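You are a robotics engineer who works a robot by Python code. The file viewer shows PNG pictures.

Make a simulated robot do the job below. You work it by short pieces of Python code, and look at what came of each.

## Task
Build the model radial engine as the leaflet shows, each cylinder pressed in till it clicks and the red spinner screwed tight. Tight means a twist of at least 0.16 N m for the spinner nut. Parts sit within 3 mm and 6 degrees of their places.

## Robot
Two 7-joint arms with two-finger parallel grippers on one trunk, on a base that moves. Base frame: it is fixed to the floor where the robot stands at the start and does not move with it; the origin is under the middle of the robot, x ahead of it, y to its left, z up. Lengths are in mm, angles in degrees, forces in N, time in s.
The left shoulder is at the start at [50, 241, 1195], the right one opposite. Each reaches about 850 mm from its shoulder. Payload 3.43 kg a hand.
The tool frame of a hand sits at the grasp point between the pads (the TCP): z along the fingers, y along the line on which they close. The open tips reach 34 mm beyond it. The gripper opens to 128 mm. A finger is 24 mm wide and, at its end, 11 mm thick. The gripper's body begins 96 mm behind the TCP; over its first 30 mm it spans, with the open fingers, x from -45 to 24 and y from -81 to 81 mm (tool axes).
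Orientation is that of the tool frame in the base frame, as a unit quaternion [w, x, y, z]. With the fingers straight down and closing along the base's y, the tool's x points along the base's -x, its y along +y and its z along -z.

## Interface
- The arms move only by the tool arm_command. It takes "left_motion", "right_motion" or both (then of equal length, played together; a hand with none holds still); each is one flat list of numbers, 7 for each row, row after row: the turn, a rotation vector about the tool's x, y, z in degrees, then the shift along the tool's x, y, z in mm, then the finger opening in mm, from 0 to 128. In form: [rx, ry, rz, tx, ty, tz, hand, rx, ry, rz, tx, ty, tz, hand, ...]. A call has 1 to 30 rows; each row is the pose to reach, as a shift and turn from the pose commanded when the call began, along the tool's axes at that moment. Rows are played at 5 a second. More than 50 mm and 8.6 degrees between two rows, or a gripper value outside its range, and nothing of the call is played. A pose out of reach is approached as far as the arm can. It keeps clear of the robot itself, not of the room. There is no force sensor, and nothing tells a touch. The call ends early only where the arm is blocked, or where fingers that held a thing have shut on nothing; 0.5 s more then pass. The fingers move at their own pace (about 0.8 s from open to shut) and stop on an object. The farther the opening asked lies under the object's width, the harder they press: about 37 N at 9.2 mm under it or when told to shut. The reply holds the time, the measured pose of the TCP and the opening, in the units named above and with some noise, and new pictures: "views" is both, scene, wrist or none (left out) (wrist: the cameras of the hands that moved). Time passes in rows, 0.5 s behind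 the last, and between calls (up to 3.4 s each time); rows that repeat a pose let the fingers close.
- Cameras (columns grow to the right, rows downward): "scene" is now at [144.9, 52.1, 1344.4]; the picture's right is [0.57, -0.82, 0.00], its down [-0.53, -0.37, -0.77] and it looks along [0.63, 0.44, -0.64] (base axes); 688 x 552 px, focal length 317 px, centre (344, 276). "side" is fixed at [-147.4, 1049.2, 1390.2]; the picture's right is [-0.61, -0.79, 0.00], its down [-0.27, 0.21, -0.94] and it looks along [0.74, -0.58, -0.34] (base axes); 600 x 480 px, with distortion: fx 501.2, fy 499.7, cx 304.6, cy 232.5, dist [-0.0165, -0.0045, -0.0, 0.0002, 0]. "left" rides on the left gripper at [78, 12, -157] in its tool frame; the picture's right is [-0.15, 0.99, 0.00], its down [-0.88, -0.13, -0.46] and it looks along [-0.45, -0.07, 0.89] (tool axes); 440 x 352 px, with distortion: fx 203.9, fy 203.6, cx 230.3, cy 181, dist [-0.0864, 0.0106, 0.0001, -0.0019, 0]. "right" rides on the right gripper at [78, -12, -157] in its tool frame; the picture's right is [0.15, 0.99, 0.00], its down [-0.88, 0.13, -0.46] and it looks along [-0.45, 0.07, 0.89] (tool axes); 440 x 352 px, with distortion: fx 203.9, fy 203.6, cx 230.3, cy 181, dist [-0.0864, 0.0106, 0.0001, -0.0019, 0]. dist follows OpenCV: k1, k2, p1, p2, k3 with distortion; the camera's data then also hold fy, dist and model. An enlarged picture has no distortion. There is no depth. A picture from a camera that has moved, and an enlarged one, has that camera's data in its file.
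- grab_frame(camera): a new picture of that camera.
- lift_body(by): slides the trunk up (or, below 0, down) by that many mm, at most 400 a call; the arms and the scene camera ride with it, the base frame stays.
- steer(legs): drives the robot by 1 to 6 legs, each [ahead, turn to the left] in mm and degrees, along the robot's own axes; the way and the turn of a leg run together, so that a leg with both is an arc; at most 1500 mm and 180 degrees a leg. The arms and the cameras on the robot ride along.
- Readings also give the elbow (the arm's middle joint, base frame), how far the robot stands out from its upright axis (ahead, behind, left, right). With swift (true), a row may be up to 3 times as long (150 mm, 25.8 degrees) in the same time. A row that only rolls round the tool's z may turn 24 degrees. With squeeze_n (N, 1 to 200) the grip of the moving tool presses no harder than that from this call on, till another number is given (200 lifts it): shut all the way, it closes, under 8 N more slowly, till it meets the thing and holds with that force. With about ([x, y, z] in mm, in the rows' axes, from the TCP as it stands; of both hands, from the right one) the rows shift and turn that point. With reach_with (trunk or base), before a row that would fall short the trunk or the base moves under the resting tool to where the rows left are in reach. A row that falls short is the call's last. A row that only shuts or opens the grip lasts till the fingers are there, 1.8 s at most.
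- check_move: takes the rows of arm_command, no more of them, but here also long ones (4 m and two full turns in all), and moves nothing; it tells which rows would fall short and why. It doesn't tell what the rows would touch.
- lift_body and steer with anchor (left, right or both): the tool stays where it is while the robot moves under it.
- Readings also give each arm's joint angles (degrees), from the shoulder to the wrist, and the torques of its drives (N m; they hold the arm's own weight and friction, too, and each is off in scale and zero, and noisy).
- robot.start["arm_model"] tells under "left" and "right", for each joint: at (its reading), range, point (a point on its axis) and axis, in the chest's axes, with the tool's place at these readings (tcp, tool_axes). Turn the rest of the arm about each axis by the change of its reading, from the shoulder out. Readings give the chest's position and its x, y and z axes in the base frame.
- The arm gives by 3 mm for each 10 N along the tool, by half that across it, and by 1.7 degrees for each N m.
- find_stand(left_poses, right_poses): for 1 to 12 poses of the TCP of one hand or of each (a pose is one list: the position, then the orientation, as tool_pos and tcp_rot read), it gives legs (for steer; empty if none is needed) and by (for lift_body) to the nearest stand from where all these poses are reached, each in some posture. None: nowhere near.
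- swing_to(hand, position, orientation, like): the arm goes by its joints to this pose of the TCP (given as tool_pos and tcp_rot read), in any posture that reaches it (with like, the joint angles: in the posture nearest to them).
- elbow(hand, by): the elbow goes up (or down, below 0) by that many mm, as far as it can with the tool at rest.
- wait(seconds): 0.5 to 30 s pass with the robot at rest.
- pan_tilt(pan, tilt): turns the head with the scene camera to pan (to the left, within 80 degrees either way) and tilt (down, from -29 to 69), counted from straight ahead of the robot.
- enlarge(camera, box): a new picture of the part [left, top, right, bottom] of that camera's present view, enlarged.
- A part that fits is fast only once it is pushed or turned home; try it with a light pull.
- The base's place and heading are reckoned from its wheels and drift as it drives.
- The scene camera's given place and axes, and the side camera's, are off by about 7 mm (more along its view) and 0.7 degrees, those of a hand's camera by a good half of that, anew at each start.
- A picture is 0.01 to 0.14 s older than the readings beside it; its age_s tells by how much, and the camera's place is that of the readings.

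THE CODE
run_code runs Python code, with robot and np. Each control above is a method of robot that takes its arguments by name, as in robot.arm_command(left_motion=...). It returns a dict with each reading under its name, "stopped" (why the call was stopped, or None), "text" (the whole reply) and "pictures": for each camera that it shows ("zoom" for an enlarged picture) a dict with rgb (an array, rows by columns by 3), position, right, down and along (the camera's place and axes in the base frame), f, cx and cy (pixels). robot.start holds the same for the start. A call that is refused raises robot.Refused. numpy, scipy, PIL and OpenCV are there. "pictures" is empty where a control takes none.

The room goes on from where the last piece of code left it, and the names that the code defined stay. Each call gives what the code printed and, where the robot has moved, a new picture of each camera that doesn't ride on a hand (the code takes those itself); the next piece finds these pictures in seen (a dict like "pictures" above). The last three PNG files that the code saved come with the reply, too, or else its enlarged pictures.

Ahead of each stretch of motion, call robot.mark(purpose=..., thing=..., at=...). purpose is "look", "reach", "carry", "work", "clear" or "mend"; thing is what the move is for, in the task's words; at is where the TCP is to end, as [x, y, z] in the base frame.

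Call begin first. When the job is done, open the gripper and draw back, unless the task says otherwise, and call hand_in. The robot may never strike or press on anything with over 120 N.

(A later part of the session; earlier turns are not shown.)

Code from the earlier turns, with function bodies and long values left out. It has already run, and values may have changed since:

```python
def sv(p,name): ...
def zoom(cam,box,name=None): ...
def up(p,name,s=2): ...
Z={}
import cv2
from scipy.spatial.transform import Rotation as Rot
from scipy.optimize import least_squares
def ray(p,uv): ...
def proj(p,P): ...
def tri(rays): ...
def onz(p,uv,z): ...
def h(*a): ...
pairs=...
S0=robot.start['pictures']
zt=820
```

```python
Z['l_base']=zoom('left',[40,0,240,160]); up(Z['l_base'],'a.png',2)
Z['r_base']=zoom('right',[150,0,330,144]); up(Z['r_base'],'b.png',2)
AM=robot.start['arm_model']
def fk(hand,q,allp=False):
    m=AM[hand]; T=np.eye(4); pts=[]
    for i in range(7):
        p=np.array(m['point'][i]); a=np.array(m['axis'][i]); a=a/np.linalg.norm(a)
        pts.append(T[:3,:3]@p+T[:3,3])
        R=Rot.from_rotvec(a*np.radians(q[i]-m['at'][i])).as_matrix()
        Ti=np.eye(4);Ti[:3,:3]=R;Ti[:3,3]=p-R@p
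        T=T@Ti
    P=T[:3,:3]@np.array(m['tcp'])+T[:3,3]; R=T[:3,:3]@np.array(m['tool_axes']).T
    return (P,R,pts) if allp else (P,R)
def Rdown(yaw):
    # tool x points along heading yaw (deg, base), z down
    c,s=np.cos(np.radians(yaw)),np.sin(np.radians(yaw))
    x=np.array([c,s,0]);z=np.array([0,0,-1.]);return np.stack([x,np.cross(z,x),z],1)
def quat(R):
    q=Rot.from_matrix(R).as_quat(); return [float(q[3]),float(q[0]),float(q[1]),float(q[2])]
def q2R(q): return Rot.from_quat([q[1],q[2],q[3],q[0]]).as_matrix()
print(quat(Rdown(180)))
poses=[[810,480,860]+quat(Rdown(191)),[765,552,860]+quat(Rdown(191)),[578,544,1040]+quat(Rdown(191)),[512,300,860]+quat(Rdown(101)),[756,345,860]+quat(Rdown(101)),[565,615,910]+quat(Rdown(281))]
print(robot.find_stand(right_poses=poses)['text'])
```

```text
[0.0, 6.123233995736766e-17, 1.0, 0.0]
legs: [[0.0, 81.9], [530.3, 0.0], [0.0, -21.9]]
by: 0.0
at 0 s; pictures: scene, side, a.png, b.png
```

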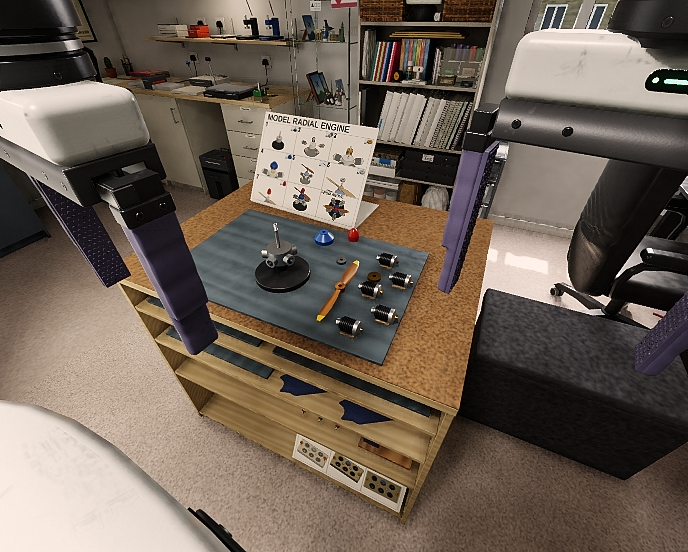

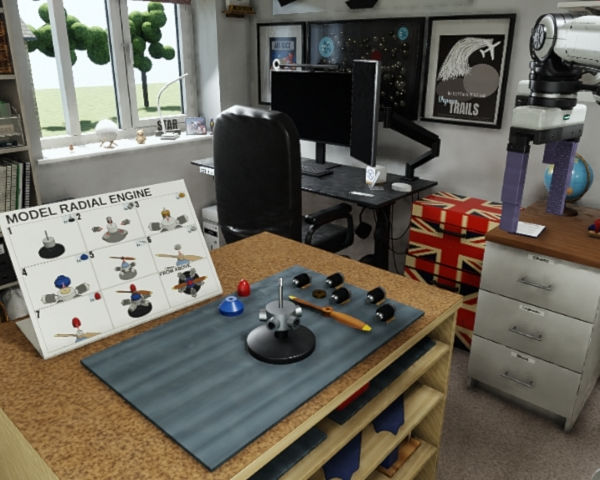

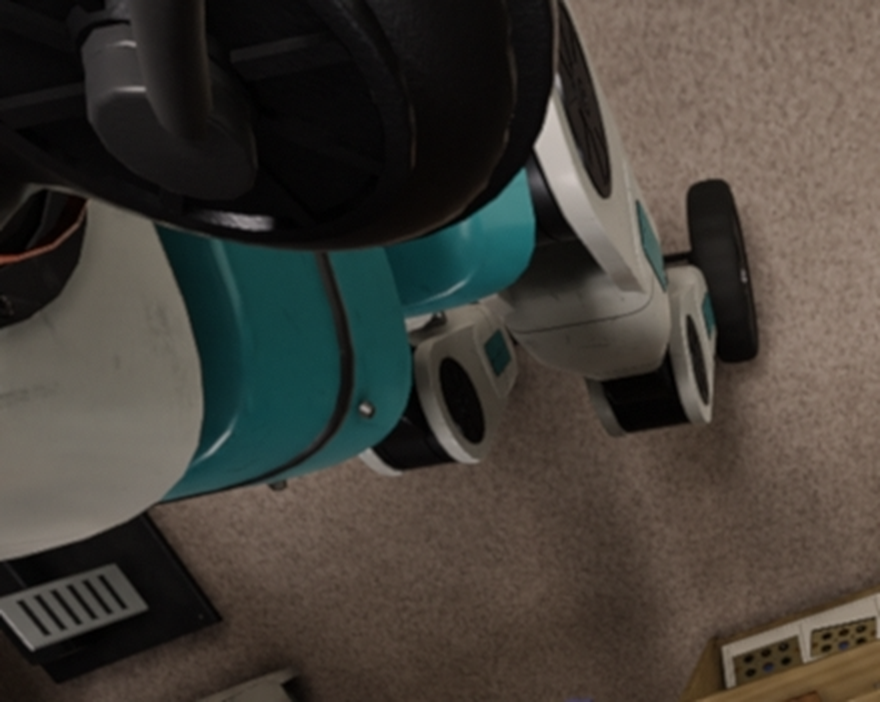

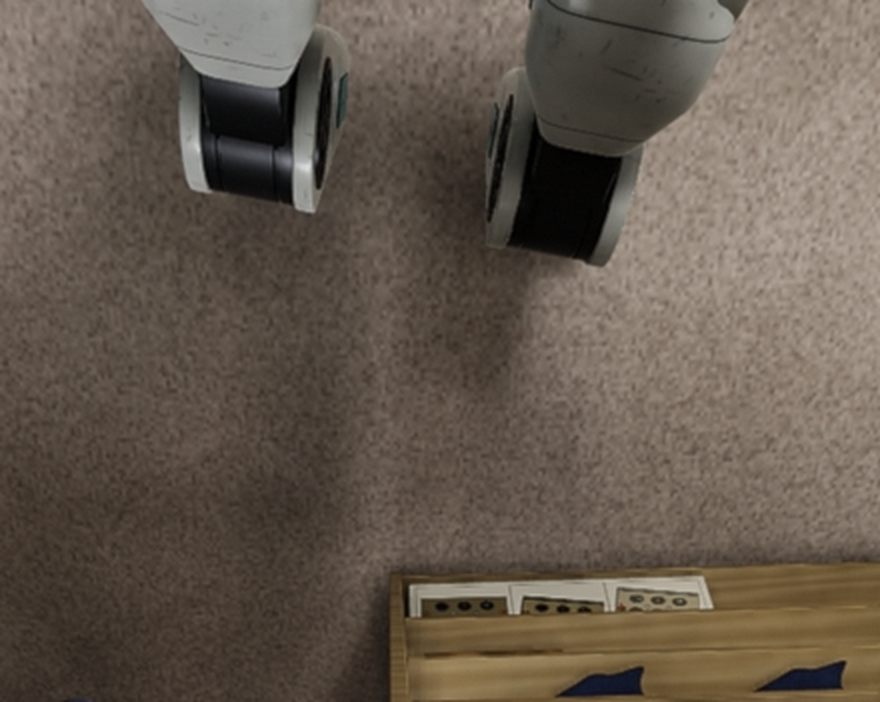

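```python
print('Lknee',tri([ray(Z['l_base'],h(705,424)),ray(Z['r_base'],h(600,266))]))
print('Rknee',tri([ray(Z['l_base'],h(465,463)),ray(Z['r_base'],h(305,212))]))
# rough socket fit from the scene picture
p=Z['sc_stand']
C=onz(p,h(583,425),904.5); print(C)
# top edge points
for uv in [(432,440),(735,408),(560,512),(615,340)]:
    P=onz(p,h(*uv),904.5); print(np.linalg.norm(P-C))
for z in (878,880,882,884,886):
    o=[]
    for uv in [(480,616),(727,585)]:
        P=onz(p,h(*uv),z)-C; o+=[np.hypot(*P[:2]),np.degrees(np.arctan2(P[1],P[0]))]
    print(z,np.array(o))
p=Z['si_stand']
C=onz(p,h(559,372),913); print(C)
for z in (888,890,892,894,896):
    o=[]
    for uv in [(467,557),(712,531)]:
        P=onz(p,h(*uv),z)-C; o+=[np.hypot(*P[:2]),np.degrees(np.arctan2(P[1],P[0]))]
    print(z,np.array(o))
```

```text
Lknee (array([153.05, 181.29, 414.22]), [2.54, 2.54])
Rknee (array([154.11, -81.61, 438.1 ]), [4.8, 4.8])
[574.21 542.7  904.5 ]
30.060321763890187
30.624127666094697
29.822720534430537
31.01113656832639
878 [  34.98 -179.44   34.23  -88.22]
880 [  36.75 -176.18   36.17  -91.24]
882 [  38.63 -173.24   38.21  -93.94]
884 [  40.6  -170.57   40.33  -96.37]
886 [  42.65 -168.16   42.51  -98.55]
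[581.54 544.34 913.  ]
888 [  33.92  111.88   36.3  -159.81]
890 [  36.78  114.91   38.29 -164.14]
892 [  39.74  117.5    40.48 -168.02]
894 [  42.76  119.73   42.84 -171.48]
896 [  45.84  121.65   45.34 -174.58]
at 0 s; pictures: none, as the robot has not moved
```

```python
TH=10.5
def Rz(a): return Rot.from_euler('z',a,degrees=True).as_matrix()
def uv2b(u,v,z=0): return Rz(TH)@np.array([u,v,z],float)
def ik(hand,P,R,q0,w=0.02):
    rg=np.array(AM[hand]['range'])
    q0=np.clip(q0,rg[:,0]+2.1,rg[:,1]-2.1)
    def f(q):
        p,r=fk(hand,q)
        return np.r_[p-P,np.degrees(Rot.from_matrix(r@R.T).as_rotvec())*3,w*(q-q0)*np.array([1,1,1,1,1,1,.1])]
    s=least_squares(f,q0,bounds=(rg[:,0]+2,rg[:,1]-2))
    return s.x,np.linalg.norm(s.fun[:6])
tg=[('c1',557,197,856,270),('c2',618,142,856,270),('c3',681,197,856,270),('c4',743,142,856,270),('c5',806,197,856,270)]
for a in (108,180,252,324,396): tg.append(('s%d'%a,664+70*np.cos(np.radians(a)),429+70*np.sin(np.radians(a)),907,a))
tg+=[('brown',747,208,852,180),('blue',849,403,852,180),('prop',671,270,852,180),('grey',767,310,852,180),('red',884,324,852,180),('top',664,429,1020,180)]
for (u0,v0,hd) in [(215,400,25),(230,420,15),(215,420,20)]:
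    print('---',u0,v0,hd,uv2b(u0,v0))
    for n,u,v,z,yaw in tg:
        P=Rz(-hd)@np.array([u-u0,v-v0,z-1195.]); R=Rdown(yaw-hd)
        q0=np.array([70,55,-70,85,70,-80,(55+180-(yaw-hd))],float)
        q,e=ik('right',P,R,q0); print(n,q.round(0),round(e,1),fk('right',q,True)[2][3].round(0))
```

```text
--- 215 400 25 [138.51 432.48   0.  ]
c1 [ 55.  92. -84. 142.  70. -72. -12.] 10.3 [  57. -552.   -3.]
c2 [ 59. 100. -86. 133.  75. -67. -29.] 0.0 [  23. -550.   18.]
c3 [ 59.  84. -79. 121.  77. -76. -26.] 0.0 [  99. -547.  -24.]
c4 [ 60.  84. -77. 106.  82. -75. -43.] 0.0 [  95. -548.  -21.]
c5 [ 62.  69. -73.  91.  80. -81. -44.] 0.0 [ 167. -524.  -55.]
s108 [ 73.  29. -79. 104.  76. -96. 170.] 0.0 [ 320. -373.  -78.]
s180 [ 71.  40. -80. 123.  77. -96. 106.] 0.0 [ 288. -426.  -78.]
s252 [ 69.  54. -76. 123.  78. -94.  20.] 0.0 [ 235. -482.  -67.]
s324 [ 71.  48. -75. 104.  78. -94. -65.] 0.0 [ 263. -457.  -68.]
s396 [  73.   33.  -76.   93.   76.  -95. -133.] 0.0 [ 311. -393.  -73.]
brown [ 60.  75. -75. 106.  79. -79.  56.] 0.0 [ 140. -535.  -45.]
blue [ 70.  33. -74.  65.  73. -87.  54.] 0.0 [ 306. -395.  -87.]
prop [ 60.  71. -78. 121.  73. -81.  76.] 0.0 [ 157. -528.  -56.]
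grey [ 64.  57. -75.  98.  75. -85.  65.] 0.0 [ 220. -490.  -77.]
red [ 69.  40. -72.  61.  74. -86.  43.] 0.0 [ 284. -428.  -82.]
top [  84.   40.  -71.  110.   91. -106.   94.] 0.0 [ 299. -426.  -22.]
--- 230 420 15 [149.61 454.88   0.  ]
c1 [ 56.  83. -82. 141.  67. -78. -14.] 0.0 [ 101. -546.  -31.]
c2 [ 59.  88. -81. 128.  75. -74. -32.] 0.0 [  80. -550.  -14.]
c3 [ 61.  71. -76. 116.  75. -81. -30.] 0.0 [ 156. -528.  -54.]
c4 [ 61.  71. -74. 101.  79. -81. -46.] 0.0 [ 156. -529.  -51.]
c5 [ 65.  56. -73.  85.  77. -85. -47.] 0.0 [ 225. -487.  -75.]
s108 [ 74.  19. -81.  99.  76. -96. 165.] 0.0 [ 339. -323.  -80.]
s180 [ 72.  31. -81. 119.  76. -97. 101.] 0.0 [ 315. -382.  -82.]
s252 [ 71.  44. -78. 118.  77. -95.  16.] 0.0 [ 275. -442.  -75.]
s324 [ 73.  36. -77.  99.  77. -95. -69.] 0.0 [ 301. -409.  -74.]
s396 [  75.   22.  -78.   87.   75.  -95. -138.] 0.0 [ 336. -337.  -75.]
brown [ 63.  62. -74. 101.  76. -84.  53.] 0.0 [ 197. -506.  -70.]
blue [ 72.  20. -75.  56.  71. -87.  49.] 0.0 [ 335. -329.  -87.]
prop [ 62.  59. -78. 117.  72. -86.  72.] 0.0 [ 207. -498.  -78.]
grey [ 66.  45. -76.  92.  73. -88.  60.] 0.0 [ 267. -445.  -89.]
red [ 72.  26. -73.  51.  72. -87.  38.] 0.0 [ 324. -362.  -83.]
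top [  85.   30.  -72.  106.   90. -106.   90.] 0.0 [ 328. -378.  -20.]
--- 215 420 20 [134.86 452.15   0.  ]
c1 [ 56.  90. -84. 142.  67. -73. -15.] 0.1 [  68. -551.  -10.]
c2 [ 59.  94. -83. 129.  76. -70. -33.] 0.0 [  48. -552.    4.]
c3 [ 60.  78. -77. 117.  77. -78. -30.] 0.0 [ 124. -541.  -37.]
c4 [ 61.  78. -75. 101.  81. -78. -46.] 0.0 [ 125. -541.  -36.]
c5 [ 64.  62. -72.  86.  78. -84. -48.] 0.0 [ 196. -507.  -66.]
s108 [ 73.  26. -80. 102.  76. -96. 166.] 0.0 [ 327. -357.  -79.]
s180 [ 71.  37. -80. 121.  77. -96. 102.] 0.0 [ 296. -414.  -79.]
s252 [ 69.  51. -76. 120.  78. -94.  15.] 0.0 [ 249. -469.  -69.]
s324 [ 72.  43. -75. 101.  77. -94. -68.] 0.0 [ 279. -439.  -71.]
s396 [  74.   29.  -77.   90.   76.  -95. -137.] 0.0 [ 322. -372.  -74.]
brown [ 61.  69. -74. 102.  78. -81.  52.] 0.0 [ 167. -523.  -57.]
blue [ 71.  27. -74.  59.  72. -87.  50.] 0.0 [ 321. -366.  -87.]
prop [ 61.  66. -77. 118.  73. -83.  71.] 0.0 [ 177. -517.  -65.]
grey [ 65.  51. -75.  94.  75. -86.  61.] 0.0 [ 241. -472.  -83.]
red [ 71.  34. -72.  54.  73. -86.  39.] 0.0 [ 306. -396.  -82.]
top [  84.   37.  -71.  108.   90. -106.   90.] 0.0 [ 310. -410.  -21.]
at 0 s; pictures: none, as the robot has not moved
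```

```python
Z['sc_back']=zoom('scene',[300,200,415,292])
Z['si_back']=zoom('side',[205,262,305,342])
Z['si_st6']=zoom('side',[228,272,336,366])
Z['si_fing']=zoom('side',[480,130,600,240])
Z['r_stand0']=zoom('right',[345,175,425,245])
robot.mark(purpose='look',thing='the floor on the way to the table',at=[372,24,1197])
r=robot.pan_tilt(pan=80,tilt=40)
up(r['pictures']['scene'],'a.png',1.5)
```

```text
at 2 s; pictures: scene, side, a.png
```

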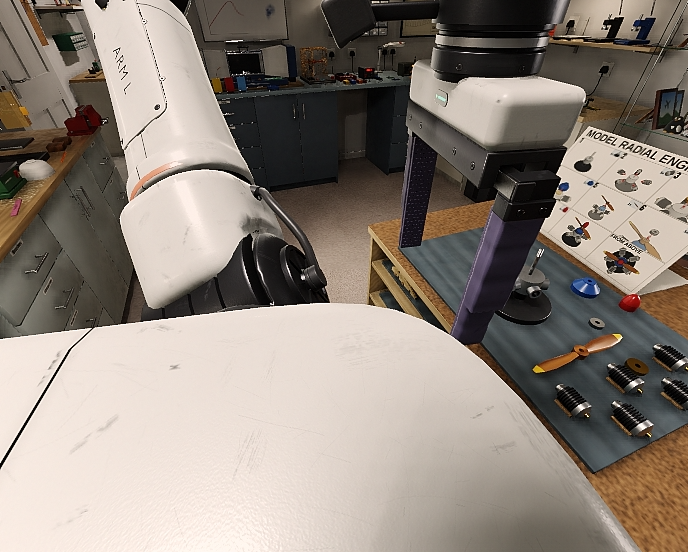

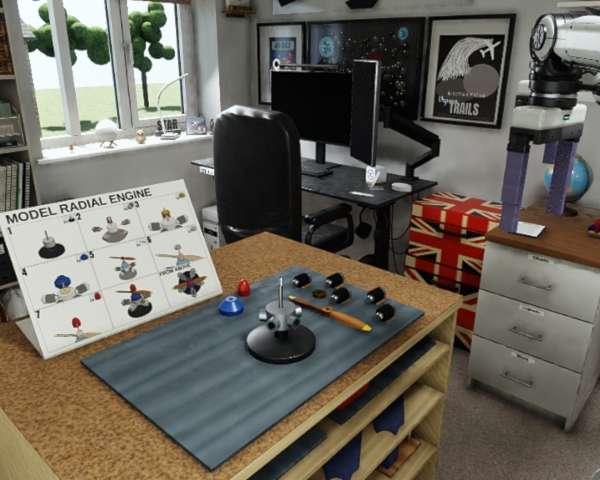

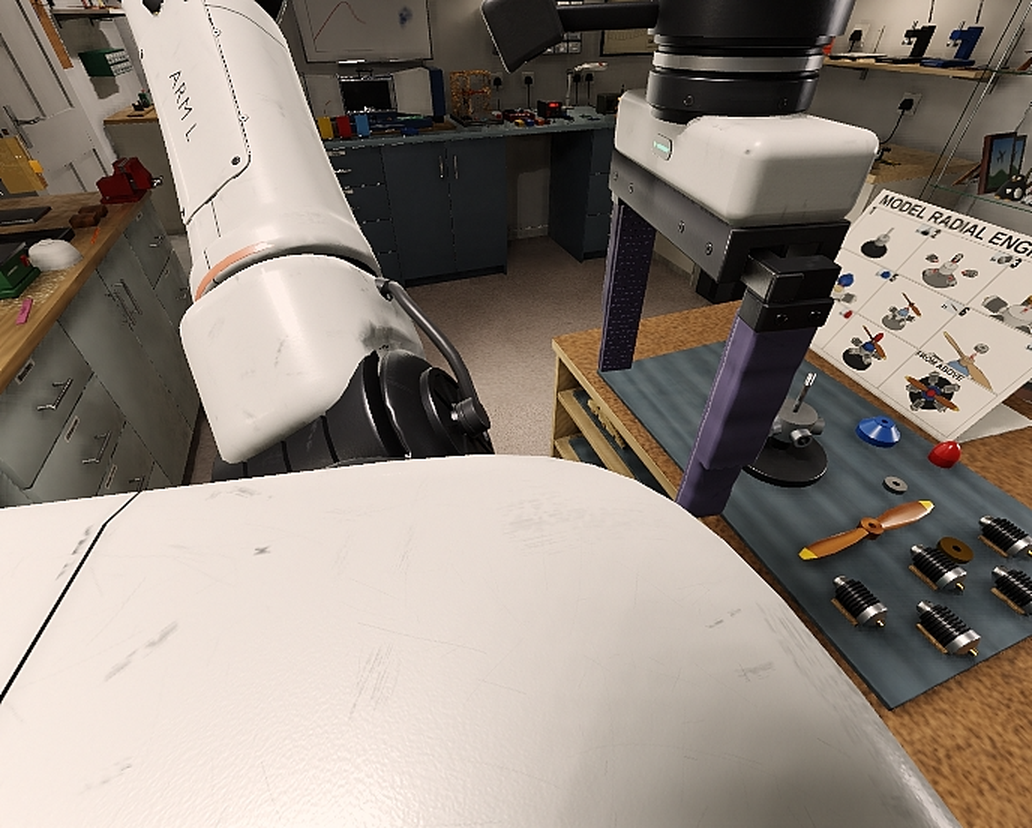

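```python
p=r['pictures']['scene']; print({a:b for a,b in p.items() if a!='rgb'})
for uv in [(0,260),(92,137)]:
    for z in (850,900,950): print(z,Rz(-TH)@onz(p,uv,z))
for uv in [(124,322),(133,270)]: print('floor',Rz(-TH)@onz(p,uv,0))
Z['sc80_parts']=zoom('scene',[520,310,688,445])
Z['sc80_stand']=zoom('scene',[490,225,650,353])
```

```text
{'position': array([  85.8,   89.9, 1344.4]), 'right': array([ 0.98, -0.17,  0.  ]), 'down': array([-0.11, -0.63, -0.77]), 'along': array([ 0.13,  0.75, -0.64]), 'f': 316.6, 'cx': 344.0, 'cy': 276.0, 'age_s': 0.03}
850 [-503.12  996.83  850.  ]
900 [-442.05  903.38  900.  ]
950 [-380.98  809.92  950.  ]
850 [-509.42 2107.88  850.  ]
900 [-447.71 1902.06  900.  ]
950 [-386.   1696.25  950.  ]
floor [-639.17 1630.55    0.  ]
floor [-651.24 2132.89    0.  ]
at 2 s; pictures: 024_zoom.png, 025_zoom.png
```

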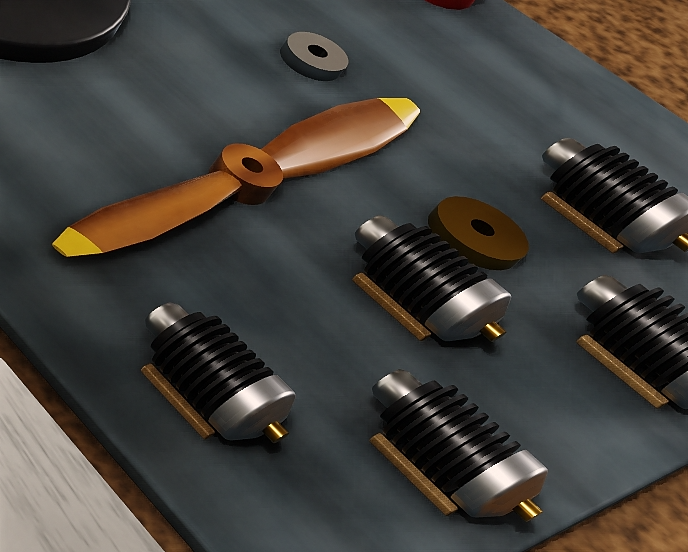

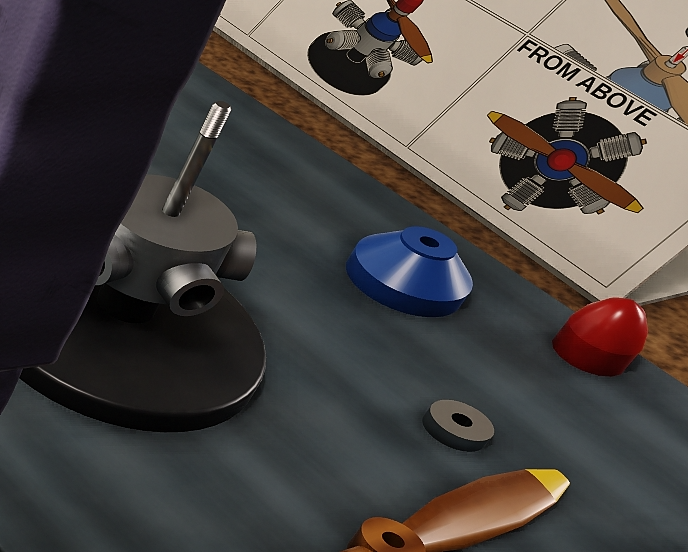

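```python
robot.mark(purpose='reach',thing='the cylinders on the table',at=[476,636,1197])
r=robot.steer(legs=[[86,82],[350,0],[73,-56.5]])
print(r['text'])
r=robot.pan_tilt(pan=-28,tilt=52)
print(r['text'])
```

```text
t: 13.3
left_tool_pos: [87.4, 809.4, 1176.0]
left_tcp_rot: [0.0, -0.364, 0.931, 0.0]
left_opening: 128.1
left_joint angles: [28.5, 128.9, 10.8, 133.1, -35.7, 93.4, -141.8]
left_joint torques: [1.05, 5.64, 1.41, -5.08, -0.05, -0.1, 0.05]
left_elbow: [-208.6, 775.5, 1376.4]
right_tool_pos: [392.7, 709.8, 1196.9]
right_tcp_rot: [0.0, -0.364, 0.931, 0.0]
right_opening: 128.1
right_joint angles: [111.1, 5.0, -70.5, 84.0, 110.3, -112.1, 86.7]
right_joint torques: [12.74, 0.78, 5.06, -1.82, 0.14, 0.08, 0.04]
right_elbow: [553.4, 484.8, 1314.3]
trunk travel left (down, up): [-366.0, 35.0]
robot x, y, heading: [134.7, 446.2, 42.9]
stands out: [417.0, 280.0, 554.0, 312.0]
chest position: [135.1, 439.3, 1193.6]
chest axes: [[0.7347, 0.6784, 0.0], [-0.6784, 0.7347, 0.0], [0.0, 0.0, 1.0]]
head pan, tilt: [80.0, 40.0]
stopped in leg 3: the robot was blocked (the scanner: something stands in the base's way); the commanded pose is now the measured one
t: 15.6
left_tool_pos: [87.4, 809.4, 1176.0]
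left_tcp_rot: [0.0, -0.364, 0.931, 0.0]
left_opening: 128.1
left_joint angles: [28.5, 128.9, 10.8, 133.1, -35.7, 93.4, -141.8]
left_joint torques: [0.93, 5.37, 1.41, -4.99, -0.05, -0.11, 0.07]
left_elbow: [-208.6, 775.5, 1376.4]
right_tool_pos: [392.7, 709.8, 1196.9]
right_tcp_rot: [0.0, -0.364, 0.931, 0.0]
right_opening: 128.1
right_joint angles: [111.1, 5.0, -70.5, 84.0, 110.3, -112.1, 86.7]
right_joint torques: [12.71, 0.75, 4.68, -1.73, 0.08, 0.1, 0.1]
right_elbow: [553.4, 484.8, 1314.3]
trunk travel left (down, up): [-366.0, 35.0]
robot x, y, heading: [134.7, 446.2, 42.9]
stands out: [417.0, 280.0, 554.0, 312.0]
chest position: [135.1, 439.3, 1193.6]
chest axes: [[0.7347, 0.6784, 0.0], [-0.6784, 0.7347, 0.0], [0.0, 0.0, 1.0]]
head pan, tilt: [-28.0, 52.0]
at 16 s; pictures: scene, side
```

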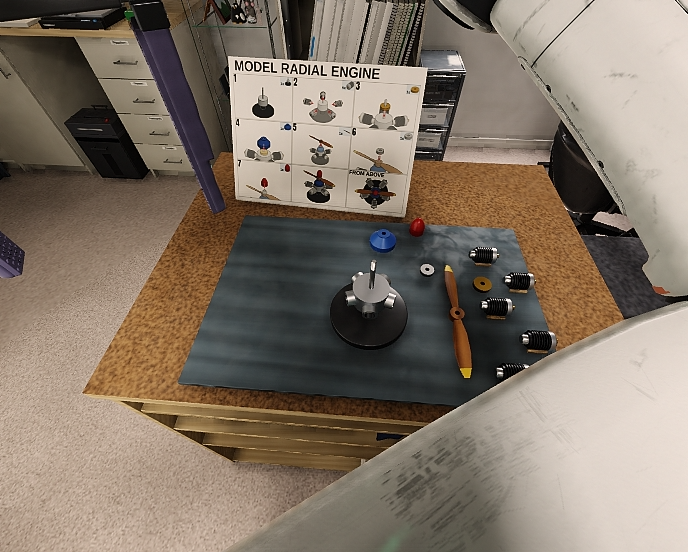

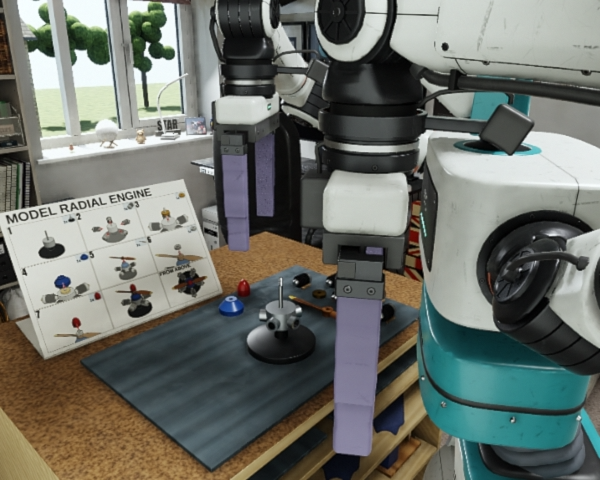

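```python
p=seen['scene']
print({a:b for a,b in p.items() if a!='rgb'})
for n,uv,z in [('casetop',(371.5,287),904.5),('prop',(457,313),832.6),('brown',(482,283),826),('blue',(383,234),849),('grey',(427,269),826),('tabL',(83,393),812),('tabR',(430,421),812)]:
    P=onz(p,uv,z); print(n,P,Rz(-TH)@P)
for (u0,v0,hd) in [(213,408,32.2),(213,408,20),(213,408,15)]:
    print('---',u0,v0,hd,uv2b(u0,v0))
    for n,u,v,z,yaw in tg:
        P=Rz(-hd)@np.array([u-u0,v-v0,z-1195.]); R=Rdown(yaw-hd)
        q0=np.array([70,55,-70,85,70,-80,(55+180-(yaw-hd))],float)
        q,e=ik('right',P,R,q0); print(n,q.round(0),round(e,1),fk('right',q,True)[2][3].round(0))
```

```text
{'position': array([ 264.6,  507. , 1326.3]), 'right': array([ 0.25, -0.97,  0.  ]), 'down': array([-0.76, -0.2 , -0.62]), 'along': array([ 0.59,  0.16, -0.79]), 'f': 316.6, 'cx': 344.0, 'cy': 276.0, 'age_s': 0.048}
casetop [572.13 541.02 904.5 ] [661.15 427.7  904.5 ]
prop [606.86 385.16 832.6 ] [666.89 268.12 832.6 ]
brown [694.23 338.77 826.  ] [744.34 206.58 826.  ]
blue [755.72 550.04 849.  ] [843.3  403.11 849.  ]
grey [702.58 447.07 826.  ] [772.29 311.54 826.  ]
tabL [317.05 952.33 812.  ] [485.29 878.6  812.  ]
tabR [415.81 411.75 812.  ] [483.88 329.08 812.  ]
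--- 213 408 32.2 [135.08 439.98   0.  ]
c1 [ 55. 106. -90. 142.  73. -63. -19.] 20.5 [  -4. -545.   38.]
c2 [ 60. 113. -93. 135.  75. -60. -32.] 0.0 [ -40. -534.   51.]
c3 [ 60.  97. -84. 125.  79. -68. -27.] 0.0 [  35. -551.   12.]
c4 [ 61.  98. -84. 110.  86. -68. -45.] 0.0 [  32. -551.   12.]
c5 [ 60.  83. -76.  97.  84. -75. -44.] 0.0 [ 104. -546.  -25.]
s108 [  57.   36.  -61.  112.   69. -107.  170.] 0.0 [ 274. -411. -132.]
s180 [ 69.  52. -78. 130.  77. -95. 109.] 0.0 [ 245. -472.  -71.]
s252 [ 66.  68. -75. 130.  79. -90.  21.] 0.0 [ 177. -520.  -50.]
s324 [ 68.  61. -73. 112.  79. -92. -62.] 0.0 [ 208. -502.  -57.]
s396 [  71.   45.  -75.  102.   78.  -94. -130.] 0.0 [ 271. -449.  -69.]
brown [ 60.  88. -79. 111.  82. -72.  56.] 0.0 [  77. -550.  -12.]
blue [ 67.  47. -73.  75.  75. -86.  58.] 0.0 [ 258. -457.  -82.]
prop [ 58.  84. -80. 127.  74. -75.  76.] 0.0 [  94. -548.  -23.]
grey [ 61.  70. -75. 104.  78. -81.  66.] 0.0 [ 160. -526.  -55.]
red [ 66.  55. -71.  71.  77. -85.  47.] 0.0 [ 229. -484.  -74.]
top [  82.   52.  -68.  118.   93. -106.   97.] 0.0 [ 253. -475.  -22.]
--- 213 408 20 [135.08 439.98   0.  ]
c1 [ 56.  87. -83. 142.  67. -75. -12.] 0.0 [  82. -550.  -19.]
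c2 [ 59.  92. -82. 129.  76. -71. -31.] 0.0 [  58. -552.   -2.]
c3 [ 60.  76. -77. 117.  77. -79. -29.] 0.0 [ 134. -537.  -43.]
c4 [ 61.  76. -75. 101.  81. -79. -45.] 0.0 [ 133. -538.  -40.]
c5 [ 64.  61. -72.  86.  78. -84. -46.] 0.0 [ 204. -502.  -68.]
s108 [ 74.  23. -80.  99.  76. -96. 166.] 0.0 [ 332. -346.  -78.]
s180 [ 72.  35. -80. 119.  76. -96. 102.] 0.0 [ 303. -403.  -80.]
s252 [ 70.  48. -77. 119.  77. -94.  16.] 0.0 [ 258. -460.  -71.]
s324 [ 72.  41. -75.  99.  77. -95. -68.] 0.0 [ 286. -430.  -71.]
s396 [  74.   26.  -77.   87.   76.  -95. -137.] 0.0 [ 327. -361.  -74.]
brown [ 62.  67. -74. 101.  77. -82.  54.] 0.0 [ 176. -519.  -61.]
blue [ 72.  25. -74.  56.  72. -87.  50.] 0.0 [ 326. -354.  -86.]
prop [ 61.  64. -77. 117.  73. -84.  73.] 0.0 [ 187. -511.  -70.]
grey [ 66.  49. -75.  92.  74. -87.  61.] 0.0 [ 249. -464.  -85.]
red [ 71.  31. -72.  52.  73. -86.  39.] 0.0 [ 312. -386.  -82.]
top [  84.   34.  -72.  106.   89. -106.   91.] 0.0 [ 316. -400.  -21.]
--- 213 408 15 [135.08 439.98   0.  ]
c1 [ 57.  79. -81. 138.  68. -80. -14.] 0.0 [ 120. -541.  -41.]
c2 [ 59.  83. -79. 125.  75. -76. -32.] 0.0 [  99. -547.  -25.]
c3 [ 62.  67. -76. 113.  75. -83. -30.] 0.0 [ 173. -520.  -61.]
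c4 [ 62.  67. -73.  97.  79. -82. -46.] 0.0 [ 174. -520.  -59.]
c5 [ 66.  52. -72.  80.  76. -86. -49.] 0.0 [ 242. -473.  -78.]
s108 [ 74.  17. -80.  94.  75. -96. 162.] 0.0 [ 343. -311.  -78.]
s180 [ 73.  29. -81. 114.  76. -96.  98.] 0.0 [ 320. -373.  -81.]
s252 [ 71.  41. -78. 114.  77. -95.  13.] 0.0 [ 285. -431.  -75.]
s324 [ 73.  33. -76.  93.  76. -95. -71.] 0.0 [ 310. -394.  -73.]
s396 [  75.   19.  -78.   81.   75.  -95. -141.] 0.0 [ 341. -322.  -73.]
brown [ 64.  58. -74.  96.  76. -85.  52.] 0.0 [ 214. -495.  -75.]
blue [ 73.  15. -75.  46.  71. -87.  45.] 0.0 [ 344. -301.  -82.]
prop [ 63.  56. -78. 112.  73. -86.  70.] 0.0 [ 221. -487.  -82.]
grey [ 67.  41. -76.  86.  73. -88.  59.] 0.0 [ 279. -430.  -90.]
red [ 74.  20. -73.  40.  71. -86.  33.] 0.0 [ 337. -331.  -78.]
top [  85.   27.  -73.  100.   88. -106.   87.] 0.0 [ 334. -366.  -19.]
at 16 s; pictures: none, as the robot has not moved
```

```python
Z['s2_stand']=zoom('scene',[312,256,427,352]); up(Z['s2_stand'],'a.png')
Z['s2_back']=zoom('scene',[360,205,475,297]); up(Z['s2_back'],'b.png')
Z['s2_parts']=zoom('scene',[410,238,580,385]); up(Z['s2_parts'],'c.png')
for i in range(3):
    r=robot.grab_frame(camera='right'); p=r['pictures']['right']; print(p['position'],p['along'].tolist(),r['text'][:200], list(r.keys()))
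for k in ['s2_stand','s2_back','s2_parts']: print({a:(b.tolist() if hasattr(b,'tolist') else b) for a,b in Z[k].items() if a!='rgb'})
```

```text
[ 344.1  647.3 1353.8] [0.2854, 0.3547, -0.8903] taken ['stopped', 'text', 'taken', 'pictures']
[ 344.1  647.3 1353.8] [0.2854, 0.3547, -0.8903] taken ['stopped', 'text', 'taken', 'pictures']
[ 344.1  647.3 1353.8] [0.2854, 0.3547, -0.8903] taken ['stopped', 'text', 'taken', 'pictures']
{'position': [264.6, 507.0, 1326.3], 'right': [0.2541, -0.9672, 0.0], 'down': [-0.7626, -0.2004, -0.6151], 'along': [0.5949, 0.1563, -0.7885], 'f': 1820.3, 'cx': 197.4, 'cy': 115.0, 'age_s': 0.048}
{'position': [264.6, 507.0, 1326.3], 'right': [0.2541, -0.9672, 0.0], 'down': [-0.7626, -0.2004, -0.6151], 'along': [0.5949, 0.1563, -0.7885], 'f': 1893.9, 'cx': -95.7, 'cy': 425.6, 'age_s': 0.048}
{'position': [264.6, 507.0, 1326.3], 'right': [0.2541, -0.9672, 0.0], 'down': [-0.7626, -0.2004, -0.6151], 'along': [0.5949, 0.1563, -0.7885], 'f': 1188.8, 'cx': -223.0, 'cy': 142.7, 'age_s': 0.048}
at 16 s; pictures: a.png, b.png, c.png
```

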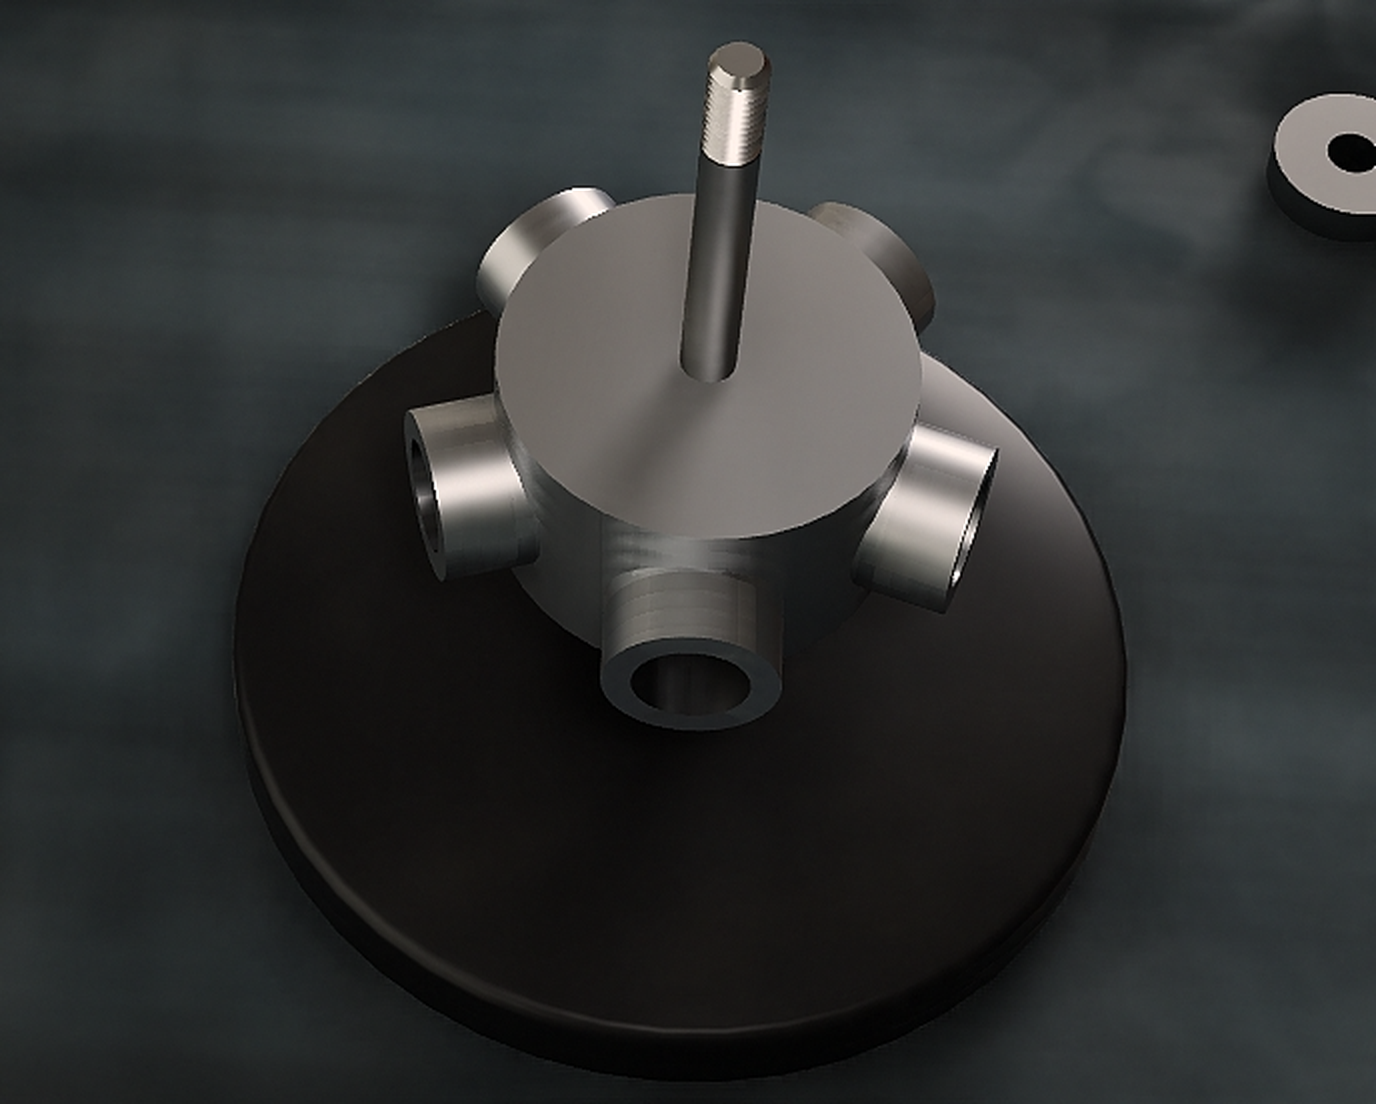

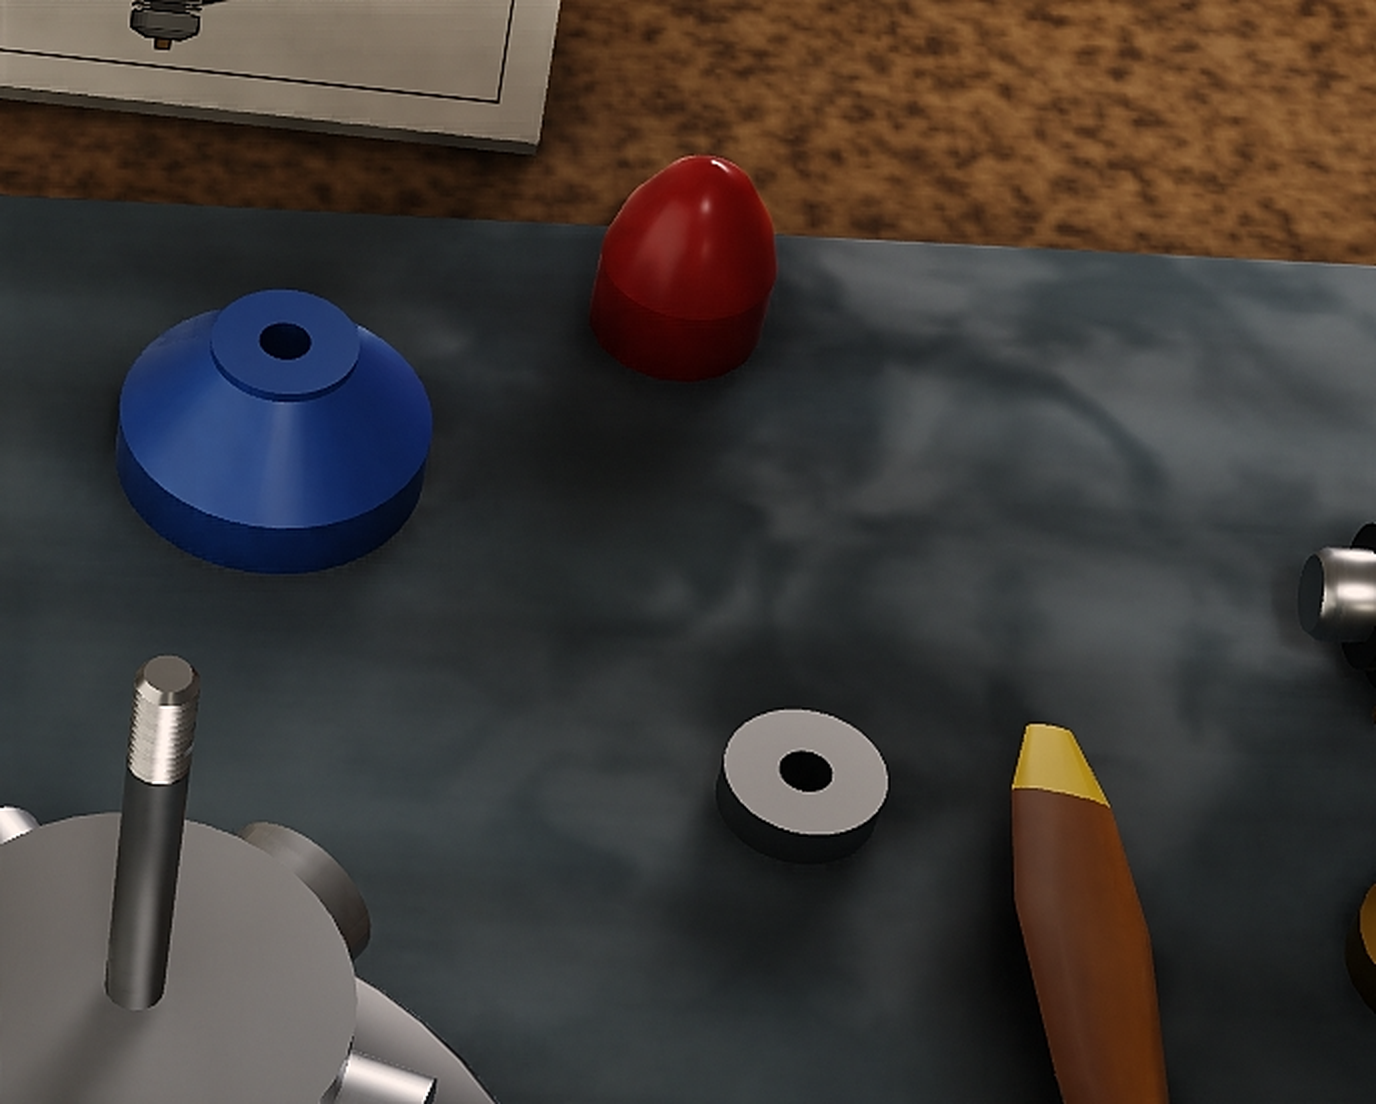

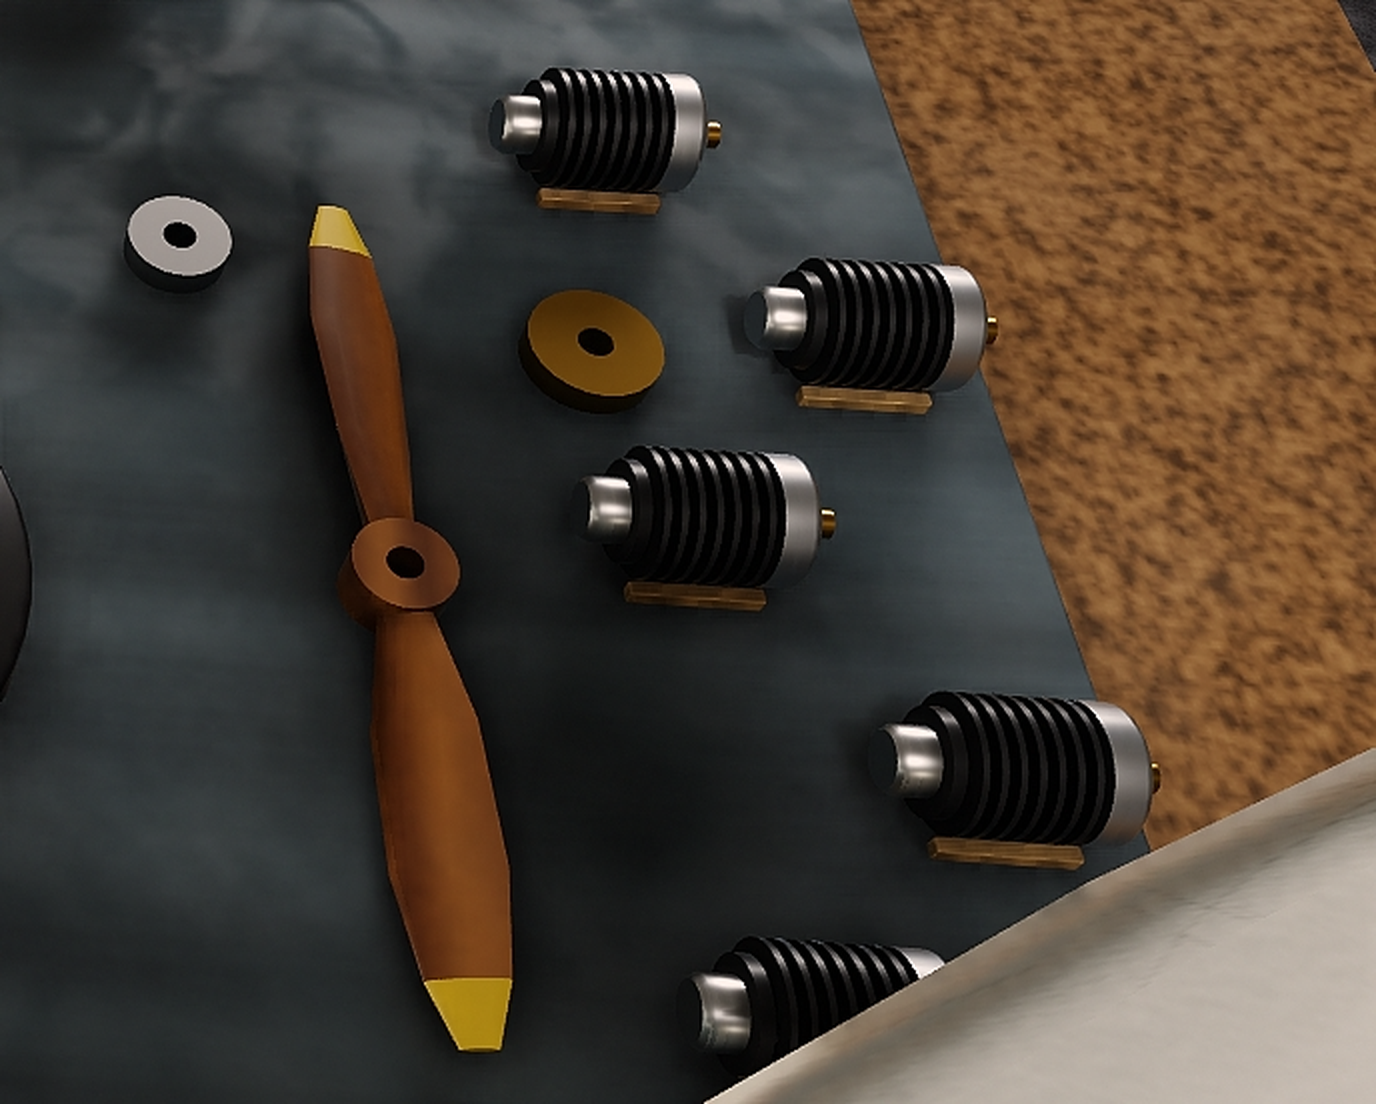

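```python
def camR(p): return np.stack([p['right'],p['down'],p['along']],1)
def orth(R):
    U,_,V=np.linalg.svd(R); return U@V
def corr(p,c,odo=None):
    # c: 3 shift (camera axes, mm) + 3 turn (deg, camera axes)
    R=orth(camR(p)); o=np.array(p['position'])+R@c[:3]; R=R@Rot.from_rotvec(np.radians(c[3:6])).as_matrix()
    if odo is not None:
        piv=np.array([600,450,0.]); Q=Rz(odo[2]); o=Q@(o-piv)+piv+np.array([odo[0],odo[1],0]); R=Q@R
    q=dict(p); q.update(position=o,right=R[:,0],down=R[:,1],along=R[:,2]); return q
obs=[('shafttop','sc_stand',(538,140)),('shafttop','si_stand',(556,74)),('shafttop','s2_stand',(740,60)),('shafttop','sc80_stand',(442,212)),
('casetop','sc_stand',(583,425)),('casetop','si_stand',(559,372)),('casetop','s2_stand',(708,361)),
('blue','sc_stand',(1124,239)),('blue','si_stand',(64,288)),('blue','s2_back',(285,341)),('blue','sc80_stand',(858,483)),
('grey','sc_parts',(414,166)),('grey','s2_back',(806,771)),('grey','sc80_stand',(924,840)),
('prop','sc_parts',(398,461)),('prop','si_parts',(427,540)),('prop','s2_parts',(405,562)),('prop','sc80_parts',(504,326)),
('brown','sc_parts',(788,352)),('brown','si_parts',(344,373)),('brown','s2_parts',(596,342)),('brown','sc80_parts',(966,454)),
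('c5','si_parts',(98,286)),('c4','si_parts',(429,288)),('c3','si_parts',(486,444)),('c2','si_parts',(839,445)),('c1','si_parts',(929,619)),
('c5','s2_parts',(498,126)),('c4','s2_parts',(755,319)),('c3','s2_parts',(580,510)),('c2','s2_parts',(882,760)),('c1','s2_parts',(689,1012)),
('k180','sc_stand',(480,616)),('k180','si_stand',(712,531)),('k180','s2_stand',(691,684)),
('k252','sc_stand',(727,585)),('k252','s2_stand',(971,528)),
('k108','si_stand',(467,557)),('k108','s2_stand',(426,496)),
('tipn','sc_parts',(148,862)),('tipn','si_parts',(853,745)),('tipn','s2_parts',(480,1049)),
('tipf','sc_parts',(602,182)),('tipf','si_parts',(46,411)),('tipf','s2_parts',(331,207))]
names=sorted({o[0] for o in obs})
P0=np.array([tri([ray(Z[k],h(*uv)) for n,k,uv in obs if n==m])[0] for m in names])
def cam_of(k,x):
    if k.startswith('sc'): return corr(Z[k],x[0:6],x[12:15])
    if k.startswith('s2'): return corr(Z[k],x[0:6])
    if k.startswith('si'): return corr(Z[k],x[6:12],x[12:15])
def f(x):
    P=x[15:].reshape(-1,3); cs={k:cam_of(k,x) for k in {o[1] for o in obs}}
    r=[(proj(cs[k],P[names.index(n)])[0]-h(*uv))/0.7 for n,k,uv in obs]
    return np.r_[np.concatenate(r),x[:15]/np.array([4,4,6,.4,.4,.4]*2+[6,6,.6])]
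s=least_squares(f,np.r_[np.zeros(15),P0.ravel()],loss='soft_l1')
X0=s.x; print(X0[:15]); print(np.abs(s.fun[:-15]).mean())
PT={n:X0[15:].reshape(-1,3)[i] for i,n in enumerate(names)}
for n in names: print(n,PT[n],Rz(-TH)@PT[n])
```

```text
[ 2.48 -2.09 -2.6   0.14 -0.23 -0.09  0.75  2.79 -0.51  0.02  0.55 -0.12 -1.27  1.52 -0.03]
0.2541068240342789
blue [753.05 548.92 859.54] [840.47 402.5  859.54]
brown [689.22 340.35 836.91] [739.7  209.05 836.91]
c1 [507.1  324.79 844.42] [557.79 226.94 844.42]
c2 [578.48 281.27 844.02] [620.05 171.14 844.02]
c3 [629.76 346.64 843.96] [682.39 226.07 843.96]
c4 [699.98 303.87 845.23] [743.64 171.22 845.23]
c5 [751.55 368.73 845.12] [806.16 225.6  845.12]
casetop [569.11 540.83 913.16] [658.14 428.06 913.16]
grey [697.61 447.73 836.98] [767.52 313.1  836.98]
k108 [549.78 576.88 893.21] [645.7  467.03 893.21]
k180 [528.79 533.43 893.23] [617.14 428.13 893.23]
k252 [563.98 500.11 893.64] [645.68 388.96 893.64]
prop [604.94 386.45 842.65] [665.24 269.74 842.65]
shafttop [569.09 540.89 978.31] [658.13 428.12 978.31]
tipf [719.26 409.02 835.74] [781.75 271.1  835.74]
tipn [491.83 363.9  834.52] [549.91 268.17 834.52]
at 16 s; pictures: none, as the robot has not moved
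```

```python
from scipy.spatial.transform import Slerp
from scipy.interpolate import PchipInterpolator, CubicSpline
last=None; LOG=[]
CMD={'right':[np.array([392.7,709.8,1196.9]),Rdown(222.7),128.],'left':[np.array([87.4,809.4,1176.0]),Rdown(222.7),128.]}
def rows_for(hand,poses):
    P0,R0,_=CMD[hand]; out=[]
    for P,R,g in poses:
        out+=list(np.degrees(Rot.from_matrix(R0.T@R).as_rotvec()))+list(R0.T@(np.array(P)-P0))+[g]
    return [round(float(a),3) for a in out]
def yaw_of(R): return np.degrees(np.arctan2(R[1,0],R[0,0]))%360
def meas(hand='right',r=None):
    r=r or last; return np.array(r[hand+'_tool_pos']),q2R(r[hand+'_tcp_rot'])
def report(hand='right'):
    P,R=meas(hand); C=CMD[hand]
    print('t',last['t'],hand,'pos',P,'err',P-C[0],'rot err',np.degrees(Rot.from_matrix(R@C[1].T).as_rotvec()),'open',last[hand+'_opening'],'stopped',last['stopped'])
    print('   q',last[hand+'_joint angles'],'tau',last[hand+'_joint torques'],'chest',last['chest position'])
def play(poses,hand='right',quiet=False,**kw):
    global last
    r=robot.arm_command(**{hand+'_motion':rows_for(hand,poses)},**kw); last=r
    CMD[hand]=[np.array(poses[-1][0],float),poses[-1][1],poses[-1][2]]
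    LOG.append((hand,[CMD[hand][0].copy(),CMD[hand][1].copy()],{k:v for k,v in r.items() if k!='pictures'}))
    if not quiet: report(hand)
    tail=r['text'].split('head pan, tilt')[-1].split('\n',1)
    if len(tail)>1: print('TEXT:',tail[1])
    if r['stopped'] and 'measured one' in r['text']:
        CMD[hand][0],CMD[hand][1]=meas(hand)
    return r
def ease(n):
    t=np.arange(1,n+1)/n
    if n<3: return t
    a=min(0.25,2.0/n); v=1/(1-a)
    return np.where(t<a,v*t*t/(2*a),np.where(t>1-a,1-v*(1-t)**2/(2*a),v*(t-a/2)))
def path(pts,R1=None,g=None,hand='right',step=35,dyaw=None,rspan=(0,1),gspan=(0,1),n=None):
    P0,R0,g0=CMD[hand]; g=g0 if g is None else g
    W=np.array([P0]+[np.array(p,float) for p in pts]); d=np.r_[0,np.cumsum(np.linalg.norm(np.diff(W,axis=0),axis=1)+1e-6)]
    cur=PchipInterpolator(d/d[-1],W)
    if dyaw is not None:
        Rm=Rz(dyaw)@R0; R1=Rm if R1 is None else R1; rv=Rot.from_matrix(Rm.T@R1).as_rotvec(); ang=np.hypot(dyaw,np.degrees(np.linalg.norm(rv)))
    else:
        dyaw=0; R1=R0 if R1 is None else R1; rv=Rot.from_matrix(R0.T@R1).as_rotvec(); ang=np.degrees(np.linalg.norm(rv))
    n=n or max(1,int(np.ceil(d[-1]/step)))
    while True:
        s=ease(n); out=[]
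        for a in s:
            b=np.clip((a-rspan[0])/(rspan[1]-rspan[0]),0,1); c=np.clip((a-gspan[0])/(gspan[1]-gspan[0]),0,1)
            out.append((cur(a),Rz(dyaw*b)@R0@Rot.from_rotvec(rv*b).as_matrix(),g0+(g-g0)*c))
        pp=[(P0,R0,g0)]+out
        ok=all(np.linalg.norm(a[0]-b[0])<=min(48,step*1.4) and np.degrees(Rot.from_matrix(a[1].T@b[1]).magnitude())<8.4 for a,b in zip(pp,pp[1:]))
        if ok: return out
        n+=1
def go(pts,R1=None,g=None,hand='right',kw={},**k):
    ps=path(pts,R1,g,hand,**k)
    for i in range(0,len(ps),30):
        r=play(ps[i:i+30],hand,**kw)
        if r['stopped']: break
    return r
def check(poses,hand='right'):
    print(robot.check_move(**{hand+'_motion':rows_for(hand,poses)})['text'])
check([([520,505,1100],Rdown(252),128),([636,313,960],Rdown(280.5),60),([636,313,868],Rdown(280.5),60)])
robot.mark(purpose='reach',thing='first cylinder',at=[636,313,868])
r=go([[520,505,1100]],Rdown(252))
Z['h1']=robot.grab_frame(camera='right')['pictures']['right']; up(Z['h1'],'a.png',2.5)
```

```text
every row is in reach
t 17.6 right pos [ 520.2  505.4 1099.8] err [ 0.2  0.4 -0.2] rot err [-0.23  0.12  0.18] open 128.1 stopped None
   q [107.4, 55.7, -79.3, 126.2, 113.5, -103.9, 44.9] tau [10.08, -3.04, 4.18, -2.89, 0.1, -0.01, 0.14] chest [135.1, 439.3, 1193.6]
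at 18 s; pictures: scene, side, a.png
```

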